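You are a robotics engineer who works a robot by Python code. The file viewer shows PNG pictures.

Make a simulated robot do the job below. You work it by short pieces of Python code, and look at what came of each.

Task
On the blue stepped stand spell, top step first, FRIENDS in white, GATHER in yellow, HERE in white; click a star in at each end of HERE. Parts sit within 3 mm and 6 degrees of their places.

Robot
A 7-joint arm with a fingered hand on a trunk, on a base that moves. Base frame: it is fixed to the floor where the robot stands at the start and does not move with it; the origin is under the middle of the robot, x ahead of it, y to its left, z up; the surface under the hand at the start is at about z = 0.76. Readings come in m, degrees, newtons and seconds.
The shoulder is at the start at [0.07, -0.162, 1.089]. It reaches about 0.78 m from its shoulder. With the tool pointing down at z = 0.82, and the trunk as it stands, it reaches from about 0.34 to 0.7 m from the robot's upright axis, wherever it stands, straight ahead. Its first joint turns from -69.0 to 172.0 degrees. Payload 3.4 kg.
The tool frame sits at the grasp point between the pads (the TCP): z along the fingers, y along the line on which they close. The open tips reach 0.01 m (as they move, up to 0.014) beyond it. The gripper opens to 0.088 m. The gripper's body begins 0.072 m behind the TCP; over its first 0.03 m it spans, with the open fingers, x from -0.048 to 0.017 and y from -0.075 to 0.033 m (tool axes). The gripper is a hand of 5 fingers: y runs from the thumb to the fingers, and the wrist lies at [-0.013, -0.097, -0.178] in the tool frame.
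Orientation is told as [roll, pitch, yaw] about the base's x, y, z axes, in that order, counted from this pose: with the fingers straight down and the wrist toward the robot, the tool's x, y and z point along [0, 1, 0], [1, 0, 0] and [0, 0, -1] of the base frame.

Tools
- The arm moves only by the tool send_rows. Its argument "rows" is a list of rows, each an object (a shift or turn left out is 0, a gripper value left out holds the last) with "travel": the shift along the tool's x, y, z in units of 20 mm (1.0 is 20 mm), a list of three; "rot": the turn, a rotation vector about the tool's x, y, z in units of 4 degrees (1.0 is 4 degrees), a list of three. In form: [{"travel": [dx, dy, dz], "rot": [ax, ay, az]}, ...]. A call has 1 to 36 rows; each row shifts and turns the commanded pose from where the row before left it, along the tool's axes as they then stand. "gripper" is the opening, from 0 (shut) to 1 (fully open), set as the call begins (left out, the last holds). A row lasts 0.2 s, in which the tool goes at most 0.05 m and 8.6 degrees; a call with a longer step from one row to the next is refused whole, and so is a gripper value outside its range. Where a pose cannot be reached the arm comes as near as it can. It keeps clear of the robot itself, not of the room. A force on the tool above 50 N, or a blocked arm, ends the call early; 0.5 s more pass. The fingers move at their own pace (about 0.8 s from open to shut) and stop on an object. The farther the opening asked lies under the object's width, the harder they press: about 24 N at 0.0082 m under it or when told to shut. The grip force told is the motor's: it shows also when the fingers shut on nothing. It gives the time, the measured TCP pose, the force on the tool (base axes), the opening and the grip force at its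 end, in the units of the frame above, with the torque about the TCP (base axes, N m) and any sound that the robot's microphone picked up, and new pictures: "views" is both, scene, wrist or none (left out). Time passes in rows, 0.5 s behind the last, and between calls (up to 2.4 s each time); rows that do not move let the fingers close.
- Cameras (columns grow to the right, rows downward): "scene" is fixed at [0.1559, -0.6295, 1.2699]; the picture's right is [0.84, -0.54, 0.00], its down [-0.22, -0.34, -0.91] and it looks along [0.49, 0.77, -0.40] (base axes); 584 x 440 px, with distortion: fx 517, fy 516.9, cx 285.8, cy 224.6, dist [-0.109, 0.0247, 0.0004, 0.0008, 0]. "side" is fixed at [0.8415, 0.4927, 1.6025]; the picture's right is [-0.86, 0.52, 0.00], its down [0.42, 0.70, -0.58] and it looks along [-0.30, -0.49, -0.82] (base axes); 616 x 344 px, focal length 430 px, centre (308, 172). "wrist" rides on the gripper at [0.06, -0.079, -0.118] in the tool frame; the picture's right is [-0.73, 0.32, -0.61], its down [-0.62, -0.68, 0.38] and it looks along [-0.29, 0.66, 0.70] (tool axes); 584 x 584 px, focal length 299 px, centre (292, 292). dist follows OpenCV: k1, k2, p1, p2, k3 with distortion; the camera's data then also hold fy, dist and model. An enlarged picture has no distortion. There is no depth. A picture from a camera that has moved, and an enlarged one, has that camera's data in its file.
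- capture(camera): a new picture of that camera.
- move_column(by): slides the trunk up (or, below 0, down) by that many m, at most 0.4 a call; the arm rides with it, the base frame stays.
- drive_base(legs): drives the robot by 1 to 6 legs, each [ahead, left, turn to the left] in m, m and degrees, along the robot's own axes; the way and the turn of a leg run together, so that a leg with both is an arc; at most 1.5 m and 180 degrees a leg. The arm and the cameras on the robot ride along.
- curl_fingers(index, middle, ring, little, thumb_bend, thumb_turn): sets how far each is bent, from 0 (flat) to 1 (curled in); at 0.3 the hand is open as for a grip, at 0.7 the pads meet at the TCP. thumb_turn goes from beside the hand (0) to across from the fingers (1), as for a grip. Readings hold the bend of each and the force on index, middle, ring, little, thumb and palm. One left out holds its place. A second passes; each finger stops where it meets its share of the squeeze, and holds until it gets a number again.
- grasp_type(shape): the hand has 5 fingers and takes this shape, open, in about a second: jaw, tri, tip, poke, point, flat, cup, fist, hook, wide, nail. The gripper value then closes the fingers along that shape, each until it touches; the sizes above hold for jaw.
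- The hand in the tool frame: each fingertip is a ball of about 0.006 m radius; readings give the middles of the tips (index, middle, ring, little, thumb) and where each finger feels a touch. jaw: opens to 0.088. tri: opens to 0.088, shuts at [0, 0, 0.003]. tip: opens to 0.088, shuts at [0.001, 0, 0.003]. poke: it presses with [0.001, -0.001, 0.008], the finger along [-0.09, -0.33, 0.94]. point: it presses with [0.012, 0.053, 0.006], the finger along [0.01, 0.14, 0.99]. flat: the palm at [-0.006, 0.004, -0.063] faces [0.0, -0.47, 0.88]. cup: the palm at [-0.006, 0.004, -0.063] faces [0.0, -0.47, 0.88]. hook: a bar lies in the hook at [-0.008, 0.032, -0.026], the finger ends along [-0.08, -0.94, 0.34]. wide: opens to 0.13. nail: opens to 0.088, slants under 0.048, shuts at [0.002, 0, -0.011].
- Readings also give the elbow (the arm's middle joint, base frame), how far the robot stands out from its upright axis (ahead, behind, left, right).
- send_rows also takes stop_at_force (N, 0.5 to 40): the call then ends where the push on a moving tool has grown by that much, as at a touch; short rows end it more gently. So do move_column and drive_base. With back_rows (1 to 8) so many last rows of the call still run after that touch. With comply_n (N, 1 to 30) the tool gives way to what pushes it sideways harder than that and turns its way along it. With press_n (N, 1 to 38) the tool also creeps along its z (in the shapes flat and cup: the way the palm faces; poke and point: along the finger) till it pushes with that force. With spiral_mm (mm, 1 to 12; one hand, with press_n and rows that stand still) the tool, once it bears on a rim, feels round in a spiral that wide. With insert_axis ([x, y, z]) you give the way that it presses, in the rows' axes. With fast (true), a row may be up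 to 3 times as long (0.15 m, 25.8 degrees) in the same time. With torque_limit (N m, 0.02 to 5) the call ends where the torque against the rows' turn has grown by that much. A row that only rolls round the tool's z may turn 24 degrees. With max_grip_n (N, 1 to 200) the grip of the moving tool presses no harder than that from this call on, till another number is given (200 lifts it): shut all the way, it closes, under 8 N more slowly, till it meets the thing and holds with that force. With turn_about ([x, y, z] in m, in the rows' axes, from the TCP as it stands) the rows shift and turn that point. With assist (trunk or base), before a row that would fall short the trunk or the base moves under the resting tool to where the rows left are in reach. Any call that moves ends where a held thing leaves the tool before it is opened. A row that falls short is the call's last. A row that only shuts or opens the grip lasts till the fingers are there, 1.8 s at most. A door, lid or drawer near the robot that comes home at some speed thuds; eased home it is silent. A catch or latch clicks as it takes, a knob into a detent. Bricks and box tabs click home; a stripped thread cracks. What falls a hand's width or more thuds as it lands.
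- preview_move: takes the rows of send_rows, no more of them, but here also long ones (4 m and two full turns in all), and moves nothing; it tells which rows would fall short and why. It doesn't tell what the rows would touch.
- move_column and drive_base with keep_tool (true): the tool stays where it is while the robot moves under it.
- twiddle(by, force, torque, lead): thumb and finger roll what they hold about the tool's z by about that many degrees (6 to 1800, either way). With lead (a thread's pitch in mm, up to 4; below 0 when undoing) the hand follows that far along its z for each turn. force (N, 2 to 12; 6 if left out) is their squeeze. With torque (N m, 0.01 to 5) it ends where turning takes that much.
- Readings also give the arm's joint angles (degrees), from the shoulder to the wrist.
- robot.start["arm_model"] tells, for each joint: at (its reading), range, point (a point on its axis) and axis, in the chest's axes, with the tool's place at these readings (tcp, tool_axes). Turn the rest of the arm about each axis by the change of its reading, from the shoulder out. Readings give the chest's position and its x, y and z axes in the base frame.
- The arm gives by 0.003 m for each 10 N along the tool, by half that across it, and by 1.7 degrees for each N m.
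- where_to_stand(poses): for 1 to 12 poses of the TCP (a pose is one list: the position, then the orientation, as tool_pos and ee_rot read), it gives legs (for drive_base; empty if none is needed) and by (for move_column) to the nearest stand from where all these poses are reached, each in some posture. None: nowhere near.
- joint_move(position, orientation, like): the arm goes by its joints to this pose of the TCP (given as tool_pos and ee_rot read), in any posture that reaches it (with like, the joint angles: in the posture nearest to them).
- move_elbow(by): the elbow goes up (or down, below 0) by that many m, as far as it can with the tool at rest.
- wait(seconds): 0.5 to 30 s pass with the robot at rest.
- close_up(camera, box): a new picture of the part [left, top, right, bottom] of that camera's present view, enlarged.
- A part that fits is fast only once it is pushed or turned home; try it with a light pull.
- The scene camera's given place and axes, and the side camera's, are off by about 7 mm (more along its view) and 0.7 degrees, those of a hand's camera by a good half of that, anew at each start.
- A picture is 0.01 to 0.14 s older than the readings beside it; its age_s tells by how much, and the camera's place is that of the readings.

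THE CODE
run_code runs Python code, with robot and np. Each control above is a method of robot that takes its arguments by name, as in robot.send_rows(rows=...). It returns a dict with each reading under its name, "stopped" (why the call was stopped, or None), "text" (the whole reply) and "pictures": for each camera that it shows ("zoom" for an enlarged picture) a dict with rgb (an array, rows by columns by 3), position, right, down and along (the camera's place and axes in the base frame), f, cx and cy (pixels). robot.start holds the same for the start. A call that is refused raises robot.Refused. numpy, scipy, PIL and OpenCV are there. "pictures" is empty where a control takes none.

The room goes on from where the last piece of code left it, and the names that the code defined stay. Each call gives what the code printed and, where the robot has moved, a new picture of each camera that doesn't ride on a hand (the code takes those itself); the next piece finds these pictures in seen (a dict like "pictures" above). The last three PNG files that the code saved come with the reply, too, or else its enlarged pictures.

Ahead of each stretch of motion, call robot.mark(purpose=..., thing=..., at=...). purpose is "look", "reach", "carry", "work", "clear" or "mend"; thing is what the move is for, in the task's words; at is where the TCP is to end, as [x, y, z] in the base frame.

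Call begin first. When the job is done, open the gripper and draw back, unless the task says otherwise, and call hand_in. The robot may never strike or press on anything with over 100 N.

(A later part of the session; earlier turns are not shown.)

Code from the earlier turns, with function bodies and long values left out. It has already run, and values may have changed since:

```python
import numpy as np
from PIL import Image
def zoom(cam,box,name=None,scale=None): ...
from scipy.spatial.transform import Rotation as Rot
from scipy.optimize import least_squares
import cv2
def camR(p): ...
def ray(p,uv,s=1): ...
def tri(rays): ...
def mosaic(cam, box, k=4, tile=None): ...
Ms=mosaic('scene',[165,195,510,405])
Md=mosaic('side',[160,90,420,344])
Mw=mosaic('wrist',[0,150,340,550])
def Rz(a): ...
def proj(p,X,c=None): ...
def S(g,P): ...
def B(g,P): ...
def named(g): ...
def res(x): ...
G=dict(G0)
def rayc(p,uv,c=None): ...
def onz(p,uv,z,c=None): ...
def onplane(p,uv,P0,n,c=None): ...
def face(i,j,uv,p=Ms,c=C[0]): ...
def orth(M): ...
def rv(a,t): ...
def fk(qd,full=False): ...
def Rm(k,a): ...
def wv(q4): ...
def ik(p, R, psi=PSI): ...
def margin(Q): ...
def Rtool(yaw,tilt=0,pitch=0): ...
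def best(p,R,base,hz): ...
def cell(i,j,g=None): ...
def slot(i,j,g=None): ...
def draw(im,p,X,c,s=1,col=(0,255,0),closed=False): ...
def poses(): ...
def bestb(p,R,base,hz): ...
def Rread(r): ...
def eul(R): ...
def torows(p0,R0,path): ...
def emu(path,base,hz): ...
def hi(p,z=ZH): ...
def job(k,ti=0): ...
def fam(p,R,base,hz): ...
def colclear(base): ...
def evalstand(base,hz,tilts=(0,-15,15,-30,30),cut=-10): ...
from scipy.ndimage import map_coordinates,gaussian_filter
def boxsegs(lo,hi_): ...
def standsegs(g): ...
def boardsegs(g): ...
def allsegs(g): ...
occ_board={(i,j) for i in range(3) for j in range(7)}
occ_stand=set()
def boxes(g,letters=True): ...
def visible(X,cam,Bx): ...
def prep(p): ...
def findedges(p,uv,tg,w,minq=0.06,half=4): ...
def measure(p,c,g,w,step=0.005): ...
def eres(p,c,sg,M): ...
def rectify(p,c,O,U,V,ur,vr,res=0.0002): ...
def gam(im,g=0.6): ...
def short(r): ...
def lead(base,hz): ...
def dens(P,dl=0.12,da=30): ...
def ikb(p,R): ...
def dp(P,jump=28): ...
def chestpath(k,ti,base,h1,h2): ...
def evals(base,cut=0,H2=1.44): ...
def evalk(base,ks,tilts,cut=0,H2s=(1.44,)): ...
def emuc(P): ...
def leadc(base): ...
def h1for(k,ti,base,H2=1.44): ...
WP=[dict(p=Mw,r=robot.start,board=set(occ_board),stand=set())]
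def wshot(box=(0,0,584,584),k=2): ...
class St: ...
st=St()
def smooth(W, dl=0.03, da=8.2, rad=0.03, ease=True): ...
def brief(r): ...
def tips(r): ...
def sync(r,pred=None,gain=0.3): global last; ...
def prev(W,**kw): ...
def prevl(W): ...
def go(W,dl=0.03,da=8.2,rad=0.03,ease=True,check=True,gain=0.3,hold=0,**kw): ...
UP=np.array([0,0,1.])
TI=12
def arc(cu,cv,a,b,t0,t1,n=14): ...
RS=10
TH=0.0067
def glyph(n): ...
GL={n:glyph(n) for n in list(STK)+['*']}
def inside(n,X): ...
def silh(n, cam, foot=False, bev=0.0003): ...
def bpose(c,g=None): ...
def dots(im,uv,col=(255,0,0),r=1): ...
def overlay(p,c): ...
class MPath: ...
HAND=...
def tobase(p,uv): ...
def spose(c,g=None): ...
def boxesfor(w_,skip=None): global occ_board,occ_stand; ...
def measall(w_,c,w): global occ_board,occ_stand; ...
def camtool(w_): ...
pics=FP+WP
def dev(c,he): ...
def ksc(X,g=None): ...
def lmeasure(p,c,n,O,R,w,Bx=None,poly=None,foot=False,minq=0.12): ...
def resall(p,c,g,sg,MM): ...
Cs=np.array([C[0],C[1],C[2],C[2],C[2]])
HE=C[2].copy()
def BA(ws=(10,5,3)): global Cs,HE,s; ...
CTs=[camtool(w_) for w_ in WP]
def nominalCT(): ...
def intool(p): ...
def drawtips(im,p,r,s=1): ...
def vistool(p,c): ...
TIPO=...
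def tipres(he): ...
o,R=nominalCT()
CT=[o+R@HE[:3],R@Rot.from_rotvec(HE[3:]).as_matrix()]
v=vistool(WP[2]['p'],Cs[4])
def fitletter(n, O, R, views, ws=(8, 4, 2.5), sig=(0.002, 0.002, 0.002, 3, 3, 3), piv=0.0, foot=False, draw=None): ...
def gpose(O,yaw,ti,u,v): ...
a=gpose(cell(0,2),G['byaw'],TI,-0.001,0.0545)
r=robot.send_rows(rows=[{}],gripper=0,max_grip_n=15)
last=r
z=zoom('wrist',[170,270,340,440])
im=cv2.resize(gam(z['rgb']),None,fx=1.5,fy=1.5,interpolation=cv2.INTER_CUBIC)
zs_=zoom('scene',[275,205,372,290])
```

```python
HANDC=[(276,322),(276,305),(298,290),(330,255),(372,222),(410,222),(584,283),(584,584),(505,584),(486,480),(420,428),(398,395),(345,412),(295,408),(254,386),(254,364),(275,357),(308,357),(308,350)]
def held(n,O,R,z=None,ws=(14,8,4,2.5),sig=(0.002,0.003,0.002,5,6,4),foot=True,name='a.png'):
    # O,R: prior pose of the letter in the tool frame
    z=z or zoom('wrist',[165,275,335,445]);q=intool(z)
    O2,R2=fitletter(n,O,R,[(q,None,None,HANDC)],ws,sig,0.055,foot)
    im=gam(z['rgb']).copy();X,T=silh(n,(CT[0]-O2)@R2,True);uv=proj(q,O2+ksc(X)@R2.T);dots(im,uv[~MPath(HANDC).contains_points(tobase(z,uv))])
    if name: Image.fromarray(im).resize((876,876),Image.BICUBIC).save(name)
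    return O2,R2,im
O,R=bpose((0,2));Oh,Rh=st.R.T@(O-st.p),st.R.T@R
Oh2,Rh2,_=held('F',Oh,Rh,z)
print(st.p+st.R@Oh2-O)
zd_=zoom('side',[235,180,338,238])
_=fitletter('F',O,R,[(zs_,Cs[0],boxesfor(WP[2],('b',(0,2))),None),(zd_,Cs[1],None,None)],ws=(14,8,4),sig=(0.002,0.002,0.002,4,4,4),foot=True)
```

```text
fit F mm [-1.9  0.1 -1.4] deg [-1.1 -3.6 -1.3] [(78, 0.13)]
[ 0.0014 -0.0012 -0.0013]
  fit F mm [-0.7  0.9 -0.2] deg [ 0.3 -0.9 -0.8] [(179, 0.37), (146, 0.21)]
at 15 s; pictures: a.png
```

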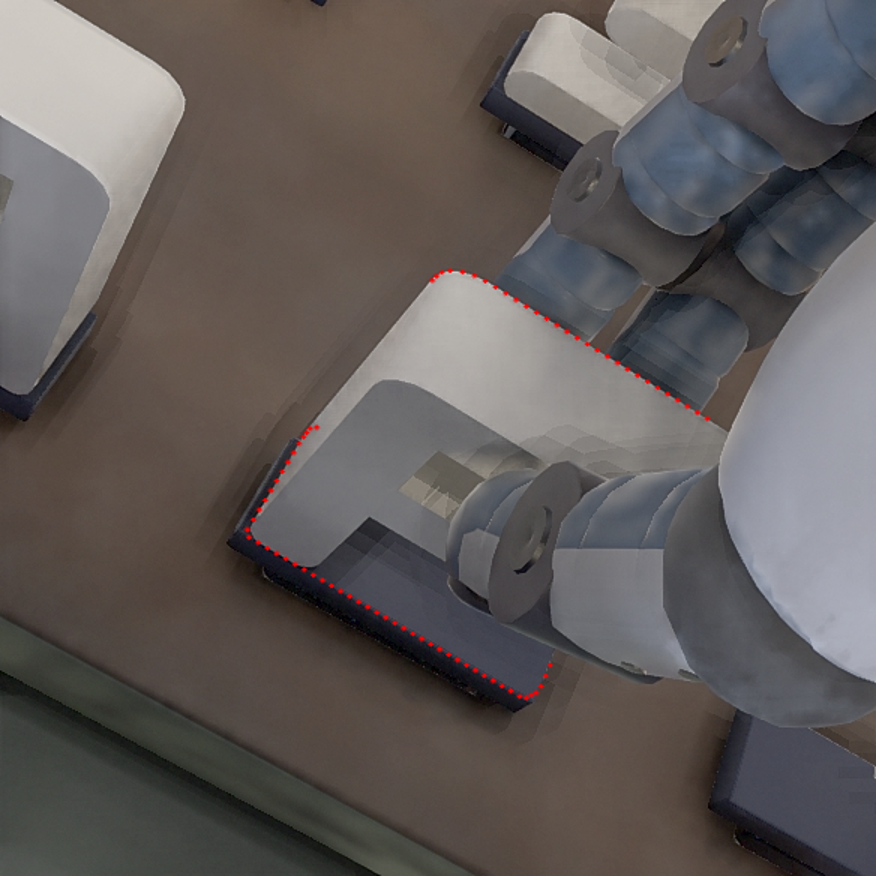

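```python
robot.mark(purpose='carry',thing='white F',at=(slot(0,0)+[0,0,0.057]).tolist())
r=go([(st.p+0.035*UP,st.R)],dl=0.012,max_grip_n=24,gain=0);tips(r)
occ_board.discard((0,2))
z=zoom('wrist',[165,275,335,445]);Image.fromarray(gam(z['rgb'])).resize((876,876),Image.BICUBIC).save('a.png')
zs_=zoom('scene',[275,205,372,290]);Image.fromarray(gam(zs_['rgb'])).resize((1022,775),Image.BICUBIC).save('b.png')
```

```text
t 16.3 p [0.6637, 0.0839, 0.8723] [12.0, 0.0, -8.4] F [-0.2, -0.4, 0.2] w 0.0066 gf 24.1 q [44, 35, -110, 82, 1, -60, 144] hz 1.4375   ['touch: [[0.0015, 0.0068, 0.0021], [-0.0055, 0.0041, 0.0035], -, -, [0.0018, -0.0089, 0.0026]]', "joints allow a turn about the tool's z of: [90.0, -70.0]"]
  err mm [1.4 2.9 0.5] deg [0.   0.   0.15]
  tips [[1.8, 8.4, 3.0], [-7.4, 5.8, 2.9], [1.3, -12.6, 1.9]] [14.1, 13.0, 0.1, 0.0, 24.1, 0.1]
at 16 s; pictures: scene, side, a.png, b.png
```

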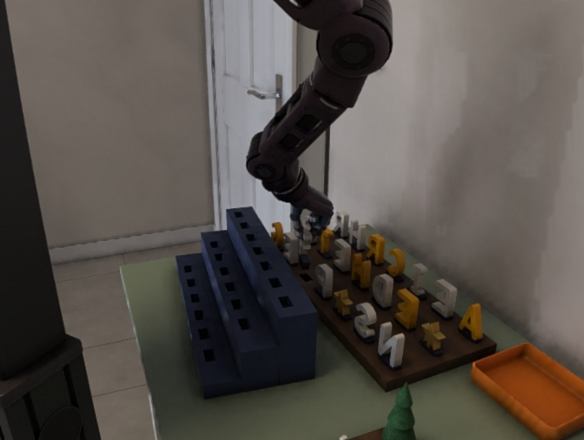

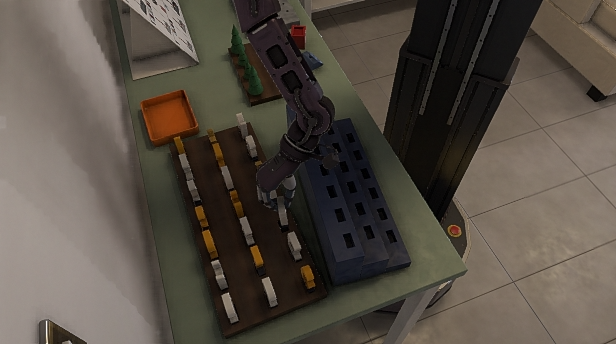

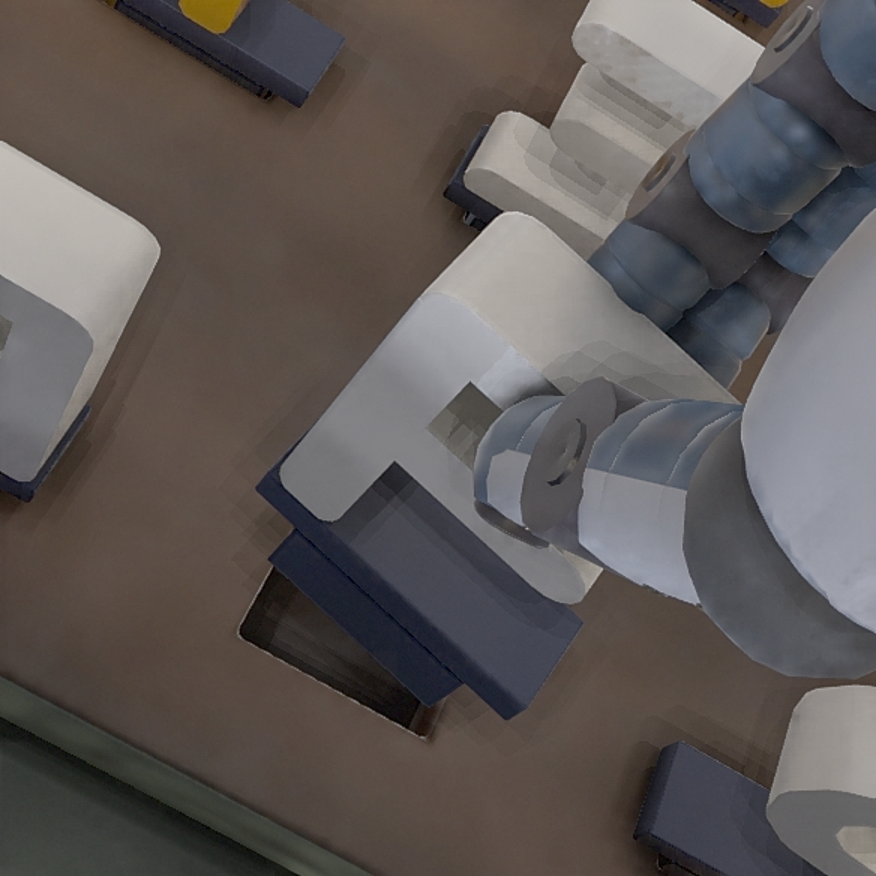

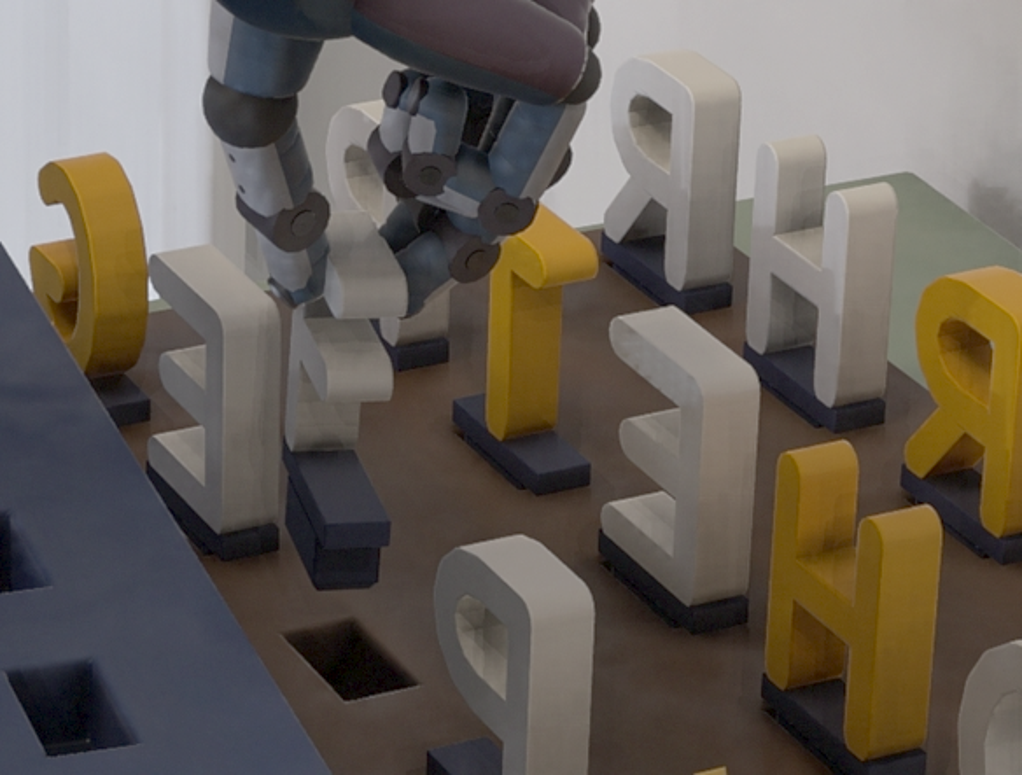

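```python
for n in GL: GL[n]['er']=cv2.erode(GL[n]['mask'],cv2.getStructuringElement(cv2.MORPH_ELLIPSE,(11,11)))
def inbody(n,X):
    m=GL[n]['er'];a=np.round((-X[...,1]*1000+30)*RS).astype(int);b=np.round(X[...,2]*1000*RS).astype(int)
    return (a>=0)&(a<m.shape[1])&(b>=0)&(b<m.shape[0])&(abs(X[...,0])<TH-0.0005)&(m[b.clip(0,m.shape[0]-1),a.clip(0,m.shape[1]-1)]>0)
FB=[(np.array([-0.0067,-0.0203,0.001]),np.array([0.0067,0.0203,0.006])),(np.array([-0.0057,-0.013,-0.012]),np.array([0.0057,0.013,0.001]))]
def infoot(X,peg=True):
    r=False
    for lo,hh in FB[:1+peg]: r=r|((X>lo+2e-4)&(X<hh-2e-4)).all(-1)
    return r
def silh2(n,cam,foot=0,bev=0.0003):
    g=GL[n];P=np.c_[0*g['P'][:,0],-g['P'][:,0],g['P'][:,1]];N=np.c_[0*g['N'][:,0],-g['N'][:,0],g['N'][:,1]]
    X=[];T=[];I=[];K=[]
    for sgn in(-1,1):
        Q=P+[sgn*(TH-bev/2),0,0]-N*bev/2;d=cam-Q;k=((d[:,0]*sgn>0)!=((d*N).sum(1)>0))
        X.append(Q[k]);T.append(np.cross(N[k],[1,0,0]));I.append(-N[k]-[sgn,0,0]);K+=[1]*k.sum()
    d=(cam-P);f=(d*N).sum(1)>0
    for i in np.nonzero((f!=np.roll(f,-1))&(np.linalg.norm(P-np.roll(P,-1,0),axis=1)<0.003))[0]:
        j=(i+1)%len(P);a,b=d[i]@N[i],d[j]@N[j];q=P[i]+(P[j]-P[i])*a/(a-b)
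        if (N[i,1]*N[j,2]-N[i,2]*N[j,1])*((P[j]-P[i])[2]*N[i,1]-(P[j]-P[i])[1]*N[i,2])<=0: continue
        X.append(q+np.outer(np.linspace(-0.0055,0.0055,9),[1,0,0]));T.append(np.tile([1.,0,0],(9,1)));I.append(np.tile(-N[i]-N[j],(9,1)));K+=[1]*9
    for lo,hh in FB[:foot]:
        c=(lo+hh)/2
        for a,b in boxsegs(lo,hh):
            k=np.argmax(abs(b-a));o=[i for i in range(3) if i!=k];fc=[np.sign(a[i]-c[i])*(cam[i]-a[i])>0 for i in o]
            if fc[0]!=fc[1]:
                m=int(abs(b-a).max()/0.0013);X.append(a+np.outer((np.arange(m)+0.5)/m,b-a));T.append(np.tile((b-a)/abs(b-a).max(),(m,1)))
                iv=-np.sign(a-c);iv[k]=0;I.append(np.tile(iv,(m,1)));K+=[0]*m
    X=np.concatenate(X);T=np.concatenate(T);I=np.concatenate(I);K=np.array(K);d=cam-X;d/=np.linalg.norm(d,axis=1)[:,None]
    s=np.arange(0.001,0.07,0.0007)[None,:,None];A=X[:,None]+s*d[:,None];Bh=X[:,None]-s*d[:,None]
    v=~(inbody(n,A)|infoot(A)|inbody(n,Bh)|(infoot(Bh)&(K==0)[:,None])).any(1)
    return X[v],T[v],I[v],K[v]
def edges2(p,uv,tg,nn,K,w,half=2):
    g=prep(p);s=np.arange(-w-1,w+1.01,0.5);a=np.arange(-half,half+1.)
    XY=uv[:,None,None,:]+s[None,:,None,None]*nn[:,None,None,:]+a[None,None,:,None]*tg[:,None,None,:]
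    pr=np.stack([map_coordinates(g[...,k],[XY[...,1],XY[...,0]],order=1,mode='nearest').mean(2) for k in range(3)],-1)
    D=(pr[:,4:]-pr[:,:-4])/2;s=s[2:-2]
    lg=np.log(pr[...,0]);gr=np.where(K[:,None]==1,(lg[:,4:]-lg[:,:-4])*4,np.linalg.norm(D,axis=2))
    i=gr.argmax(1);ok=(i>0)&(i<len(s)-1);i=i.clip(1,len(s)-2);k=np.arange(len(i));q=gr[k,i]
    g2=np.where(K[:,None]==1,D[...,0],gr);i=(i-2+np.stack([g2[k,(i+o).clip(0,len(s)-1)] for o in range(-2,3)],1).argmax(1)).clip(1,len(s)-2)
    y0,y1,y2=g2[k,i-1],g2[k,i],g2[k,i+1];off=s[i]+(0.25*(y0-y2)/np.minimum(y0-2*y1+y2,-1e-9)).clip(-.5,.5)
    H,W=g.shape[:2];ok&=(q>np.where(K==1,0.25,0.12))&(uv[:,0]>w+3)&(uv[:,0]<W-w-3)&(uv[:,1]>w+3)&(uv[:,1]<H-w-3)
    return uv+off[:,None]*nn,ok
def lmeasure(p,c,n,O,R,w,Bx=None,poly=None,foot=0):
    cam=np.array(p['position'],float)
    if c is not None: cam=cam+camR(p)@c[:3]
    if (O-cam)@p['along']<0.04: return None
    u=proj(p,O+0.03*R[:,2],c)[0];H,W=p['rgb'].shape[:2];mg=0.04*p['f']/((O-cam)@p['along'])
    if u[0]<-mg or u[1]<-mg or u[0]>W+mg or u[1]>H+mg: return None
    X,T,I,K=silh2(n,(cam-O)@R,int(foot));Xw=O+ksc(X)@R.T
    v=visible(Xw,cam,Bx) if Bx else np.ones(len(X),bool)
    uv=proj(p,Xw,c);v&=(uv[:,0]>0)&(uv[:,0]<W)&(uv[:,1]>0)&(uv[:,1]<H)
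    if poly is not None: v&=~MPath(poly).contains_points(tobase(p,uv))
    if v.sum()<5: return None
    X,T,I,K,Xw,uv=X[v],T[v],I[v],K[v],Xw[v],uv[v];tg=proj(p,Xw+1e-4*T@R.T,c)-uv;tg/=np.linalg.norm(tg,axis=1)[:,None]+1e-12
    nn=np.c_[-tg[:,1],tg[:,0]];nn*=np.sign(((proj(p,Xw+1e-4*I@R.T,c)-uv)*nn).sum(1))[:,None]
    m,ok=edges2(p,uv,tg,nn,K,w)
    return (X[ok],m[ok],nn[ok]) if ok.sum()>3 else None
def fitletter(n,O,R,views,ws=(8,4,2.5),sig=(0.002,0.002,0.002,3,3,3),piv=0.0,foot=0,quiet=False):
    x=np.zeros(6);sg=np.r_[sig[:3],np.radians(sig[3:])];pv=np.array([0,0,piv])
    def pose(x):
        R2=R@Rot.from_rotvec(x[3:]).as_matrix();return O+R@(pv+x[:3])-R2@pv,R2
    for w in ws:
        O2,R2=pose(x);ms=[]
        for p,c,Bx,poly in views:
            k=p['f']/np.linalg.norm(O2-p['position'])/3000
            m=lmeasure(p,c,n,O2,R2,max(2.5,round(w*k)),Bx,poly,foot if w<=3 else 0)
            if m: ms.append((p,c,k,m))
        def rs(x):
            O2,R2=pose(x);e=np.concatenate([((proj(p,O2+ksc(m[0])@R2.T,c)-m[1])*m[2]).sum(1)/max(k,0.8) for p,c,k,m in ms])
            return np.r_[0.7*np.sign(e)*np.sqrt(np.log1p((e/(w/3))**2)),x/sg]
        s=least_squares(rs,x,x_scale=sg);x=s.x
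    O2,R2=pose(x);e=[((proj(p,O2+ksc(m[0])@R2.T,c)-m[1])*m[2]).sum(1) for p,c,k,m in ms]
    if not quiet: print('  fit',n,'mm',(x[:3]*1000).round(1),'deg',np.degrees(x[3:]).round(1),[(len(a),float(np.median(abs(a)).round(2))) for a in e])
    return O2,R2
def drawl(p,c,n,O,R,poly=None,foot=2,g=0.6):
    im=gam(p['rgb'],g).copy();X=silh2(n,(p['position']-O)@R,foot)[0];uv=proj(p,O+ksc(X)@R.T,c)
    if poly is not None: uv=uv[~MPath(poly).contains_points(tobase(p,uv))]
    dots(im,uv);return im
def locate(p,c0,ws=(8,4,2.5),poly=None,extra=None):
    w_=dict(p=p,board=set(occ_board),stand=set(occ_stand),poly=poly or HAND);c=c0.copy();sg=allsegs(G)
    for w in ws:
        M=measall(w_,c,w)
        def rs(x):
            e=resall(p,x,G,sg,M);return np.r_[np.sign(e)*np.sqrt(np.log1p((e/(w/3))**2)),dev(x,c0)/([.002]*3+[.003]*3)]
        c=least_squares(rs,c,x_scale=0.002).x
    e=resall(p,c,G,sg,M);print('  locate',len(M[0][0]),len(e),np.median(abs(e)).round(2),(dev(c,c0)*1000).round(1));return c,w_
p=wshot();HELD=[(205,335),(262,300),(300,270),(372,222),(410,222),(584,283),(584,584),(505,584),(486,480),(420,428),(398,395),(345,428),(292,428),(255,425),(205,385)]
c,w_=locate(p,HE,poly=HELD);v=vistool(p,c);print(v[0],eul(v[1]),st.p)
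w_['r']=last;WP.append(w_);w_['c']=c;CTs.append(camtool(w_))
st.p,st.R=v
Og=Oh+Rh@[0,0,0.055];R1=Rh@Rz(-14)@Rm(1,np.radians(3));O1=Og+[0,-0.002,0]-R1@[0,0,0.055]
HANDC=[(280,330),(278,318),(298,285),(330,255),(372,222),(410,222),(584,283),(584,584),(505,584),(486,480),(420,428),(398,395),(345,418),(308,410),(280,390),(254,378),(254,356),(275,347),(308,350)]
zd_=zoom('side',[235,170,338,228])
O2,R2=fitletter('F',st.p+st.R@O1,st.R@R1,[(z,c,None,HANDC),(zs_,Cs[0],None,None)],(12,8,5,3,2.5),(0.002,0.002,0.002,5,6,6),0.055,1)
print(Rot.from_matrix(R2).as_euler('xyz',degrees=True),O2)
Image.fromarray(drawl(z,c,'F',O2,R2,HANDC)).resize((876,876),Image.BICUBIC).save('a.png');Image.fromarray(drawl(zs_,Cs[0],'F',O2,R2)).resize((1022,775),Image.BICUBIC).save('b.png')
```

```text
locate 157 722 0.24 [-1.   1.1 -1.2 -2.9  0.   0.3]
[0.6634 0.0839 0.873 ] [12.026869832541179, 0.1356280814777771, -8.508644551734568] [0.6623 0.081  0.8718]
  fit F mm [ 1.6  0.9 -0.6] deg [-0.8 -0.3  0.3] [(144, 1.01), (156, 0.3)]
[ -0.7787   2.8612 -22.2434] [0.6598 0.0844 0.815 ]
at 16 s; pictures: a.png, b.png
```

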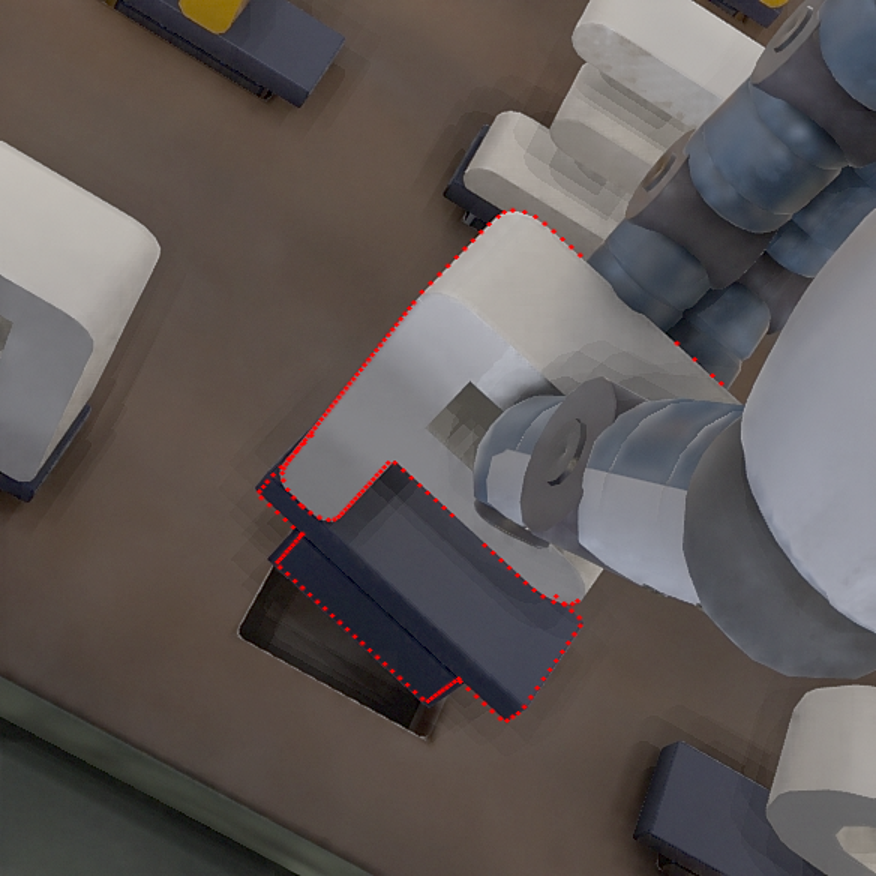

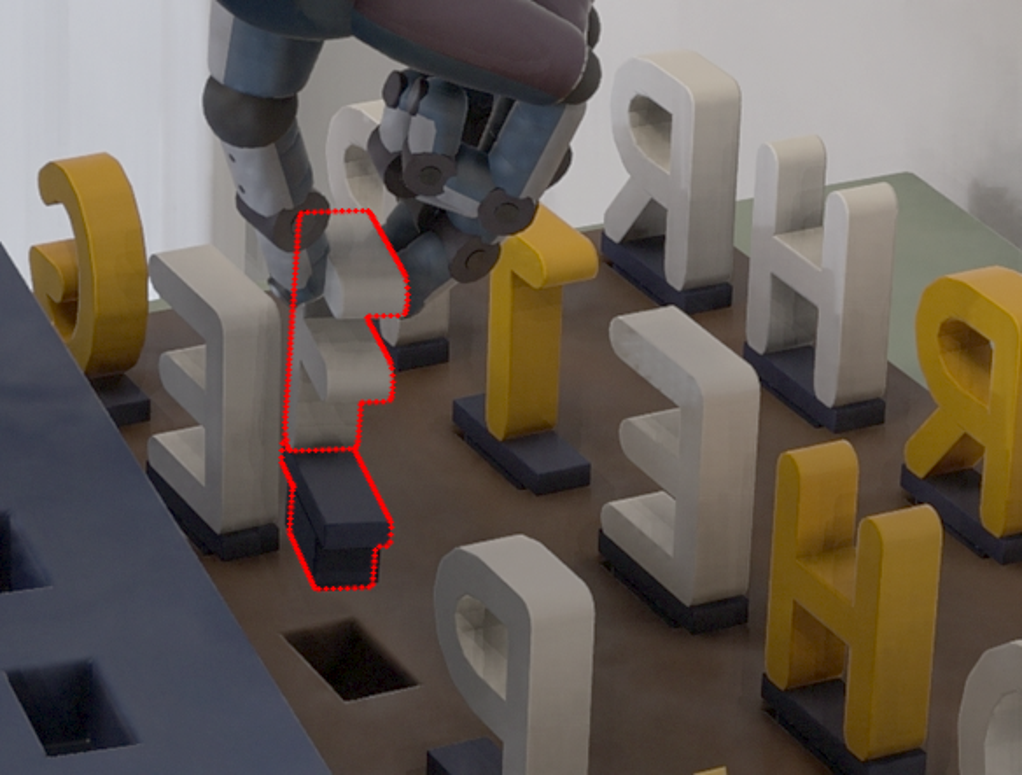

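```python
FB[1]=(np.array([-0.006,-0.0136,-0.012]),np.array([0.006,0.0136,0.001]))
H_={'n':'F','O':st.R.T@(O2-st.p),'R':st.R.T@R2}
def toolfor(O,R):
    Rt=R@H_['R'].T;return O-Rt@H_['O'],Rt
O,R=spose((0,0));b=toolfor(O+0.018*UP,R);print(b[0],eul(b[1]))
zc_=b[0][2]+0.014
r=go([(hi(st.p,zc_),st.R),(hi(b[0],zc_),b[1]),b],rad=0.02,hold=1,gain=0);tips(r)
p=wshot();c,w_=locate(p,HE,poly=HELD);v=vistool(p,c);print(v[0]-st.p,eul(v[1]));st.p,st.R=v
w_['r']=last;WP.append(w_);w_['c']=c;CTs.append(camtool(w_))
def zat(cam,X,k=5.5,cc=None):
    base={'scene':Ms,'side':Md}[cam];f0,W,H,c0={'scene':(517,584,440,(285.8,224.6)),'side':(430,616,344,(308,172))}[cam]
    uv=(proj(base,X,Cs[0 if cam=='scene' else 1])[0]-[base['cx'],base['cy']])*f0/base['f']+c0;w,h=W/k/2,H/k/2
    uv=uv.clip([w,h],[W-w,H-h]);return zoom(cam,[int(uv[0]-w),int(uv[1]-h),int(uv[0]+w),int(uv[1]+h)])
z=zoom('wrist',[165,275,335,445]);zs_=zat('scene',O+0.035*UP);zd_=zat('side',O+0.035*UP)
O2,R2=fitletter('F',st.p+st.R@H_['O'],st.R@H_['R'],[(z,c,None,HANDC),(zs_,Cs[0],None,None),(zd_,Cs[1],None,None)],(8,5,3,2.5),(0.002,0.002,0.002,3,3,3),0.055,1)
print('vs slot mm',(R.T@(O2-O)*1000).round(1),Rot.from_matrix(R.T@R2).as_rotvec(degrees=True).round(1))
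def slotrect(k):
    O,R=spose(k);return O+np.array([[-1,-1,0],[-1,1,0],[1,1,0],[1,-1,0]])*[0.0083,0.015,0]@R.T
def panel(views,n,O2,R2,k=None,name='a.png',h=560):
    ims=[]
    for p_,c_,_,poly in views:
        im=drawl(p_,c_,n,O2,R2,poly)
        if k is not None: dots(im,proj(p_,slotrect(k),c_),(0,255,0),2)
        if im.shape[1]>im.shape[0]: m=(im.shape[1]-im.shape[0])//2;im=im[:,m:m+im.shape[0]]
        ims.append(cv2.resize(im,(h,h),interpolation=cv2.INTER_CUBIC))
    Image.fromarray(np.hstack(ims)).save(name)
panel([(z,c,None,HANDC),(zs_,Cs[0],None,None),(zd_,Cs[1],None,None)],'F',O2,R2,(0,0))
```

```text
[0.5947 0.22   0.9522] [12.1043739979907, -2.8285667207505534, -2.8294351750398747]
t 19.0 p [0.5938, 0.2188, 0.9507] [12.0, -3.0, -3.0] F [-0.2, 0.6, -0.3] w 0.0054 gf 23.6 q [62, 14, -125, 93, 17, -79, 152] hz 1.4368   ['touch: [[0.0102, 0.0051, 0.0034], [-0.0066, 0.0033, 0.0033], -, -, [0.0018, -0.0089, 0.0024]]', "joints allow a turn about the tool's z of: [30.0, -100.0]"]
  err mm [-0.9 -1.2 -1.5] deg [-0.11 -0.17 -0.18]
  tips [[10.3, 7.9, 3.1], [-7.1, 6.5, 3.2], [1.2, -13.5, 2.5]] [10.6, 13.4, 0.1, 0.0, 24.0, 0.0]
  locate 249 418 0.23 [-0.4  1.1  0.2  2.5  0.9  0.4]
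[-0.0008 -0.0017 -0.0021] [11.968961249977912, -3.1113181600073374, -3.0348193225283344]
  fit F mm [-0.6  0.5  0.1] deg [-4.5 -0.7  9.4] [(104, 0.74), (97, 0.44), (115, 0.95)]
vs slot mm [ 0.4 -5.6 16.2] [-4.6 -0.9  9.2]
at 19 s; pictures: scene, side, a.png
```

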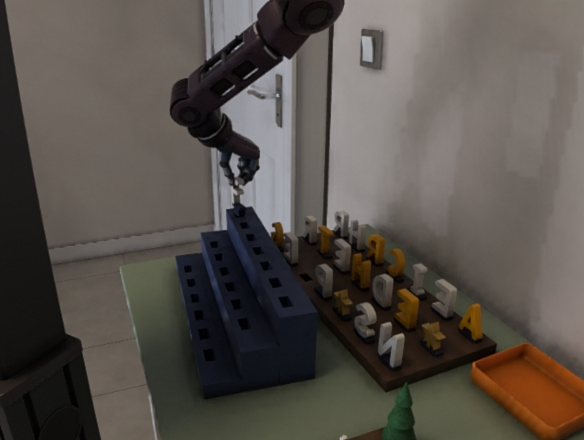

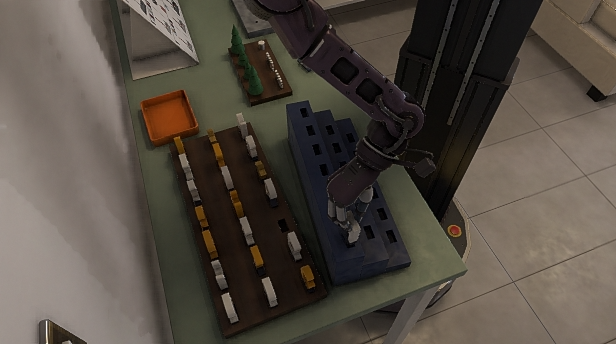

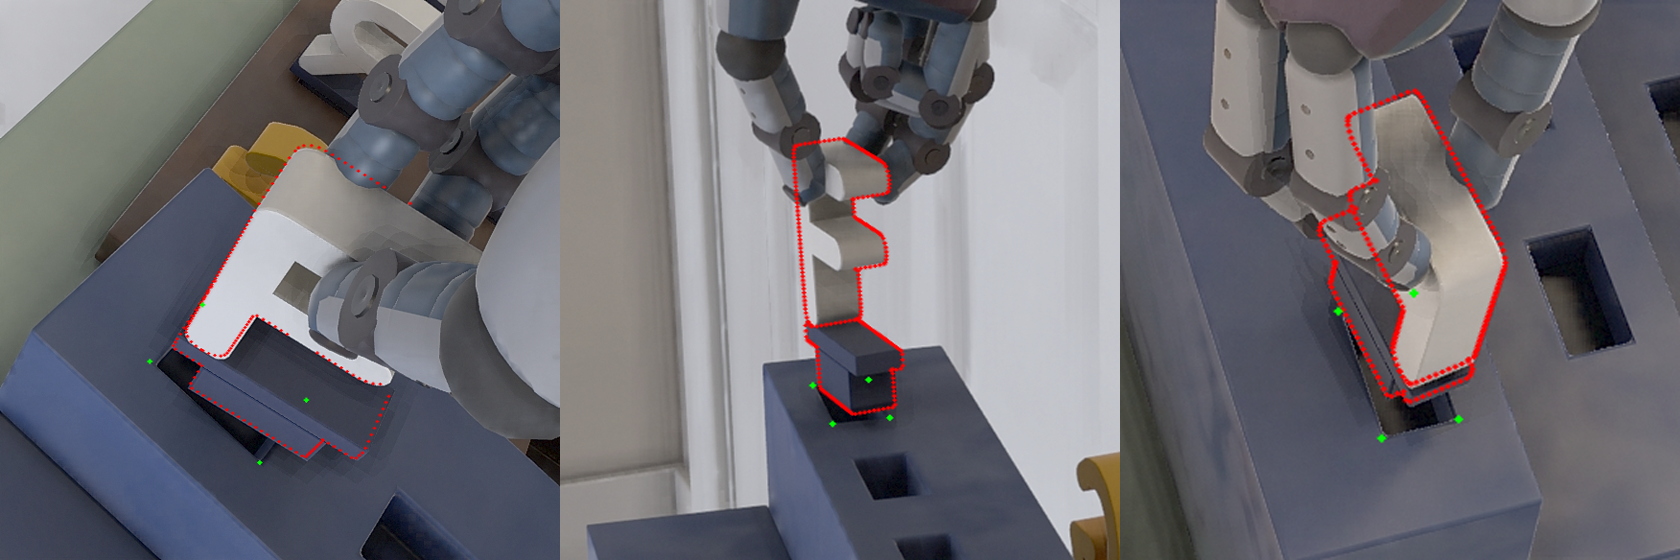

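```python
H_.update(O=st.R.T@(O2-st.p),R=st.R.T@R2)
b=toolfor(O+0.016*UP,R);print(eul(b[1]))
r=go([b],dl=0.01,da=4,hold=2,gain=0,max_grip_n=9);tips(r)
def look_place(k,both=True,ws=(10,6,3,2.5),sig=(0.002,0.002,0.002,4,4,5),store=True):
    global VW
    O,R=spose(k);n=H_['n']
    p=wshot((0,170,420,584),2);c,w_=locate(p,HE,poly=HELD);v=vistool(p,c);print('  vis-cmd mm',((v[0]-st.p)*1000).round(1),Rot.from_matrix(v[1]@st.R.T).as_rotvec(degrees=True).round(2));st.p,st.R=v
    w_['r']=last;w_['c']=c;CTs.append(camtool(w_))
    if store: WP.append(w_)
    z=zoom('wrist',[165,275,335,445]);VW=[(z,c,None,HANDC)]
    if both:
        Bx=boxes(G);VW+=[(zat('scene',O+0.035*UP),Cs[0],Bx,None),(zat('side',O+0.035*UP),Cs[1],Bx,None)]
    O2,R2=fitletter(n,st.p+st.R@H_['O'],st.R@H_['R'],VW,ws,sig,0.055,1)
    H_.update(O=st.R.T@(O2-st.p),R=st.R.T@R2)
    print('  vs slot: peg mm',(R.T@(O2-0.012*R2[:,2]-O)*1000).round(1),'deg',Rot.from_matrix(R.T@R2).as_rotvec(degrees=True).round(1))
    panel(VW,n,O2,R2,k);return O2,R2
O2,R2=look_place((0,0))
```

```text
[16.642377931486777, -2.878205394261648, -12.47640537629315]
t 21.2 p [0.5953, 0.2195, 0.951] [16.7, -2.7, -12.6] F [1.2, 0.8, -0.4] w 0.0078 gf 9.5 q [65, 10, -131, 92, 22, -81, 166] hz 1.4353   ['mean force: [-0.11, -0.08, -0.19]', 'touch: [[0.0083, 0.0038, 0.0027], [-0.0055, 0.0039, 0.0035], -, -, [0.0011, -0.01, 0.0034]]', "joints allow a turn about the tool's z of: [10.0, -130.0]"]
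  err mm [0.4 0.5 1. ] deg [ 0.09  0.16 -0.12]
  tips [[6.6, 8.2, 3.2], [-5.8, 6.8, 2.6], [-0.3, -13.9, 1.7]] [2.5, 6.5, 0.0, 0.0, 9.1, 0.0]
  locate 185 366 0.23 [-1.2  0.8  0.3  2.6  2.4  1.7]
  vis-cmd mm [ 0.6  0.8 -0.1] [-0.   -0.09 -0.08]
  fit F mm [-0.3  0.4 -0.3] deg [0.1 0.2 2. ] [(137, 0.96), (94, 0.49), (143, 0.49)]
  vs slot: peg mm [-0.1  1.5  3.5] deg [0.2 0.2 1.9]
at 21 s; pictures: scene, side, a.png
```

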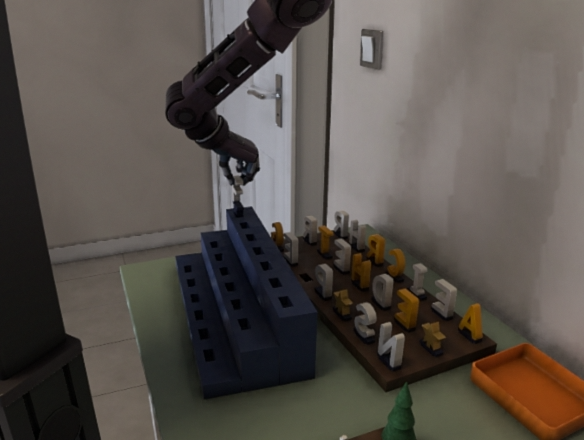

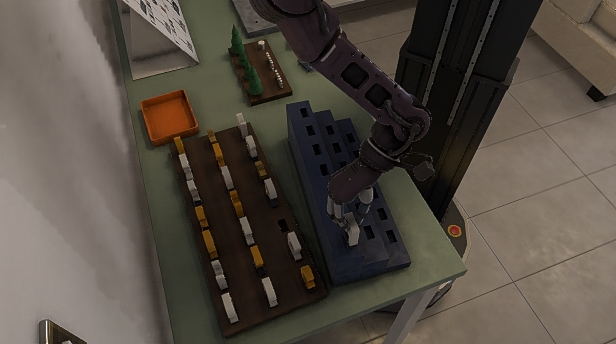

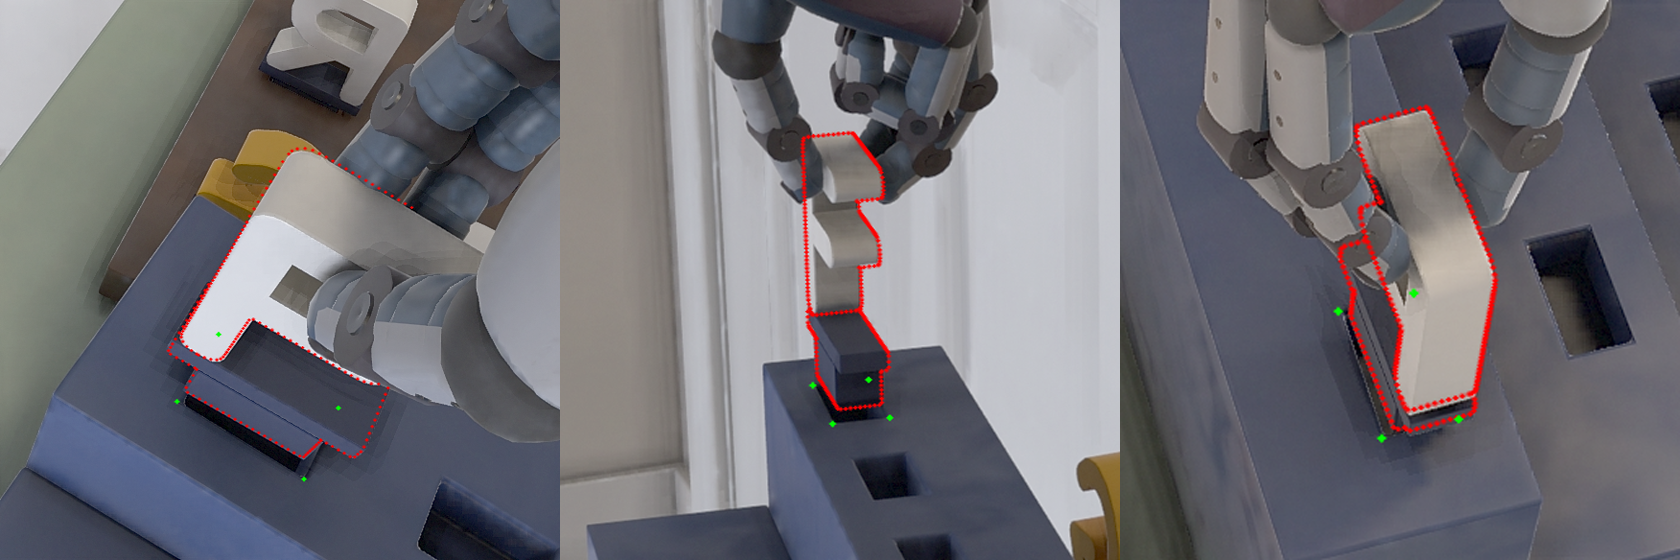

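```python
O,R=spose((0,0));R_=R@Rz(0.8)
robot.mark(purpose='work',thing='white F',at=toolfor(O,R_)[0].tolist())
r=go([toolfor(O+0.0135*UP,R_),toolfor(O-0.003*UP,R_)],dl=0.004,rad=0,ease=False,gain=0,stop_at_force=5);print(r['text'])
O2,R2=look_place((0,0),store=False)
```

```text
t 22.3 p [0.5949, 0.2181, 0.9469] [16.6, -2.7, -13.6] F [-0.2, -0.9, 1.2] w 0.0083 gf 9.2 q [65, 9, -132, 91, 23, -80, 168] hz 1.4386 STOP stopped in row 3: the force on the tool changed by as much as was asked; the commanded pose now lies on the row's line, as far along as the tool got ['touch: [[0.0069, 0.0041, 0.0028], [-0.0057, 0.0028, 0.003], -, -, [0.0006, -0.0102, 0.0023]]', "joints allow a turn about the tool's z of: [0.0, -130.0]", "stopped in row 3: the force on the tool changed by as much as was asked; the commanded pose now lies on the row's line, as far along as the tool got"]
  err mm [-0.2 -0.4 15.6] deg [0.2  0.38 0.04]
clock: 22.3
tool_pos: [0.5949, 0.2181, 0.9469]
ee_rot: [16.6, -2.7, -13.6]
contact_force: [-0.2, -0.9, 1.2]
wrist_torque: [-0.02, -0.04, -0.03]
width: 0.0083
gripper_force: 9.2
shape: tri
bend: [0.68, 0.69, 1.0, 1.0, 0.63, 1.0]
finger forces: [2.6, 7.2, 0.0, 0.0, 9.6, 0.1]
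fingertips: [[0.0066, 0.0082, 0.0032], [-0.0058, 0.0068, 0.0026], [-0.021, -0.0039, -0.0554], [-0.0313, -0.0054, -0.0594], [-0.0003, -0.0139, 0.0017]]
touch: [[0.0069, 0.0041, 0.0028], [-0.0057, 0.0028, 0.003], -, -, [0.0006, -0.0102, 0.0023]]
joint angles: [65.3, 9.3, -132.3, 91.1, 23.5, -80.8, 168.1]
elbow: [0.5934, 0.0343, 1.2929]
joints allow a turn about the tool's z of: [0.0, -130.0]
trunk travel left (down, up): [-0.925, 0.015]
robot x, y, heading: [0.2008, 0.0271, 30.3]
stands out: [0.466, 0.261, 0.261, 0.261]
chest position: [0.2044, 0.0245, 1.4386]
chest axes: [[0.8628, 0.5056, -0.0008], [-0.5056, 0.8628, 0.0009], [0.0011, -0.0003, 1.0]]
stopped in row 3: the force on the tool changed by as much as was asked; the commanded pose now lies on the row's line, as far along as the tool got
  locate 189 387 0.23 [ 0.9  1.  -0.2  1.8  0.1  1.6]
  vis-cmd mm [ 0.5  0.5 -0.6] [ 0.04 -0.21  0.04]
  fit F mm [-0.1  0.2  0.8] deg [ 1.9 -0.4 -0.4] [(139, 1.25), (96, 0.43), (140, 0.44)]
  vs slot: peg mm [0.4 2.8 0.8] deg [ 2.1 -0.1  0.5]
at 22 s; pictures: scene, side, a.png
```

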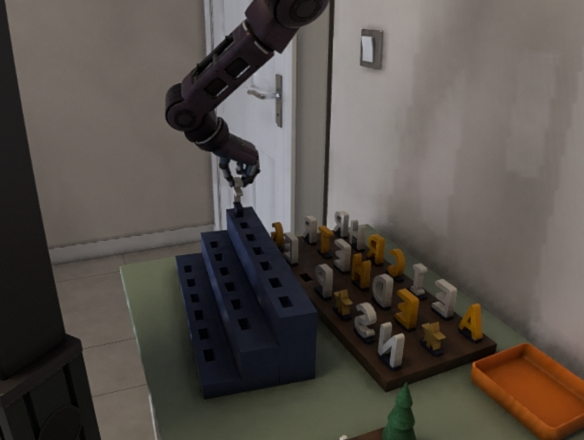

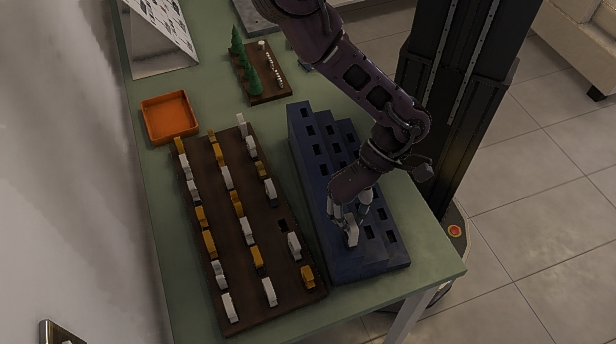

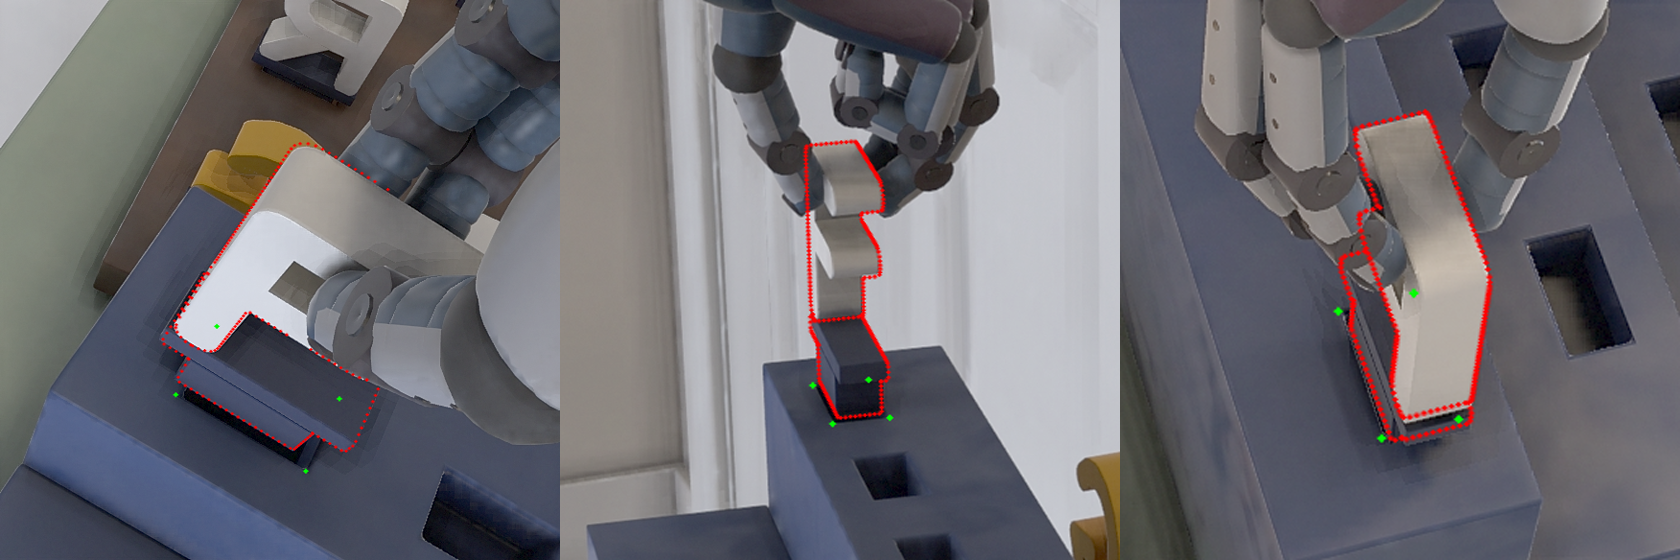

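```python
cw=VW[0][1]
def wat(X,k=6):
    q=dict(VW[0][0]);uv=tobase(q,proj(q,X,cw))[0];h=292/k;uv=uv.clip(h,584-h);return zoom('wrist',[int(uv[0]-h),int(uv[1]-h),int(uv[0]+h),int(uv[1]+h)])
za=wat(slot(0,0)+0.005*UP,4.5);zb=wat(slot(0,1),3.5);zc2=wat(slot(1,0),4)
im=gam(za['rgb'],0.45);Image.fromarray(im).resize((1168,1168),Image.BICUBIC).save('a.png')
Rs_=Rz(G['syaw'])
def rect(p,c,k):
    im=gam(rectify(p,c,slot(*k),-Rs_[:,1],-Rs_[:,0],(-0.02,0.02),(-0.0125,0.0125),0.0000625),0.45).copy()
    for u in (-15,-14,0,14,15):
        for v in (-8,-7,0,7,8): cv2.circle(im,(int((u+20)*16),int((12.5-v)*16)),1,(255,0,0),-1)
    return im
Image.fromarray(np.vstack([np.hstack([rect(zb,cw,(0,1)),rect(zc2,cw,(1,0))]),np.hstack([rect(VW[2][0],Cs[1],(1,0)),rect(za,cw,(0,0))])])).save('b.png')
```

```text
at 22 s; pictures: a.png, b.png
```

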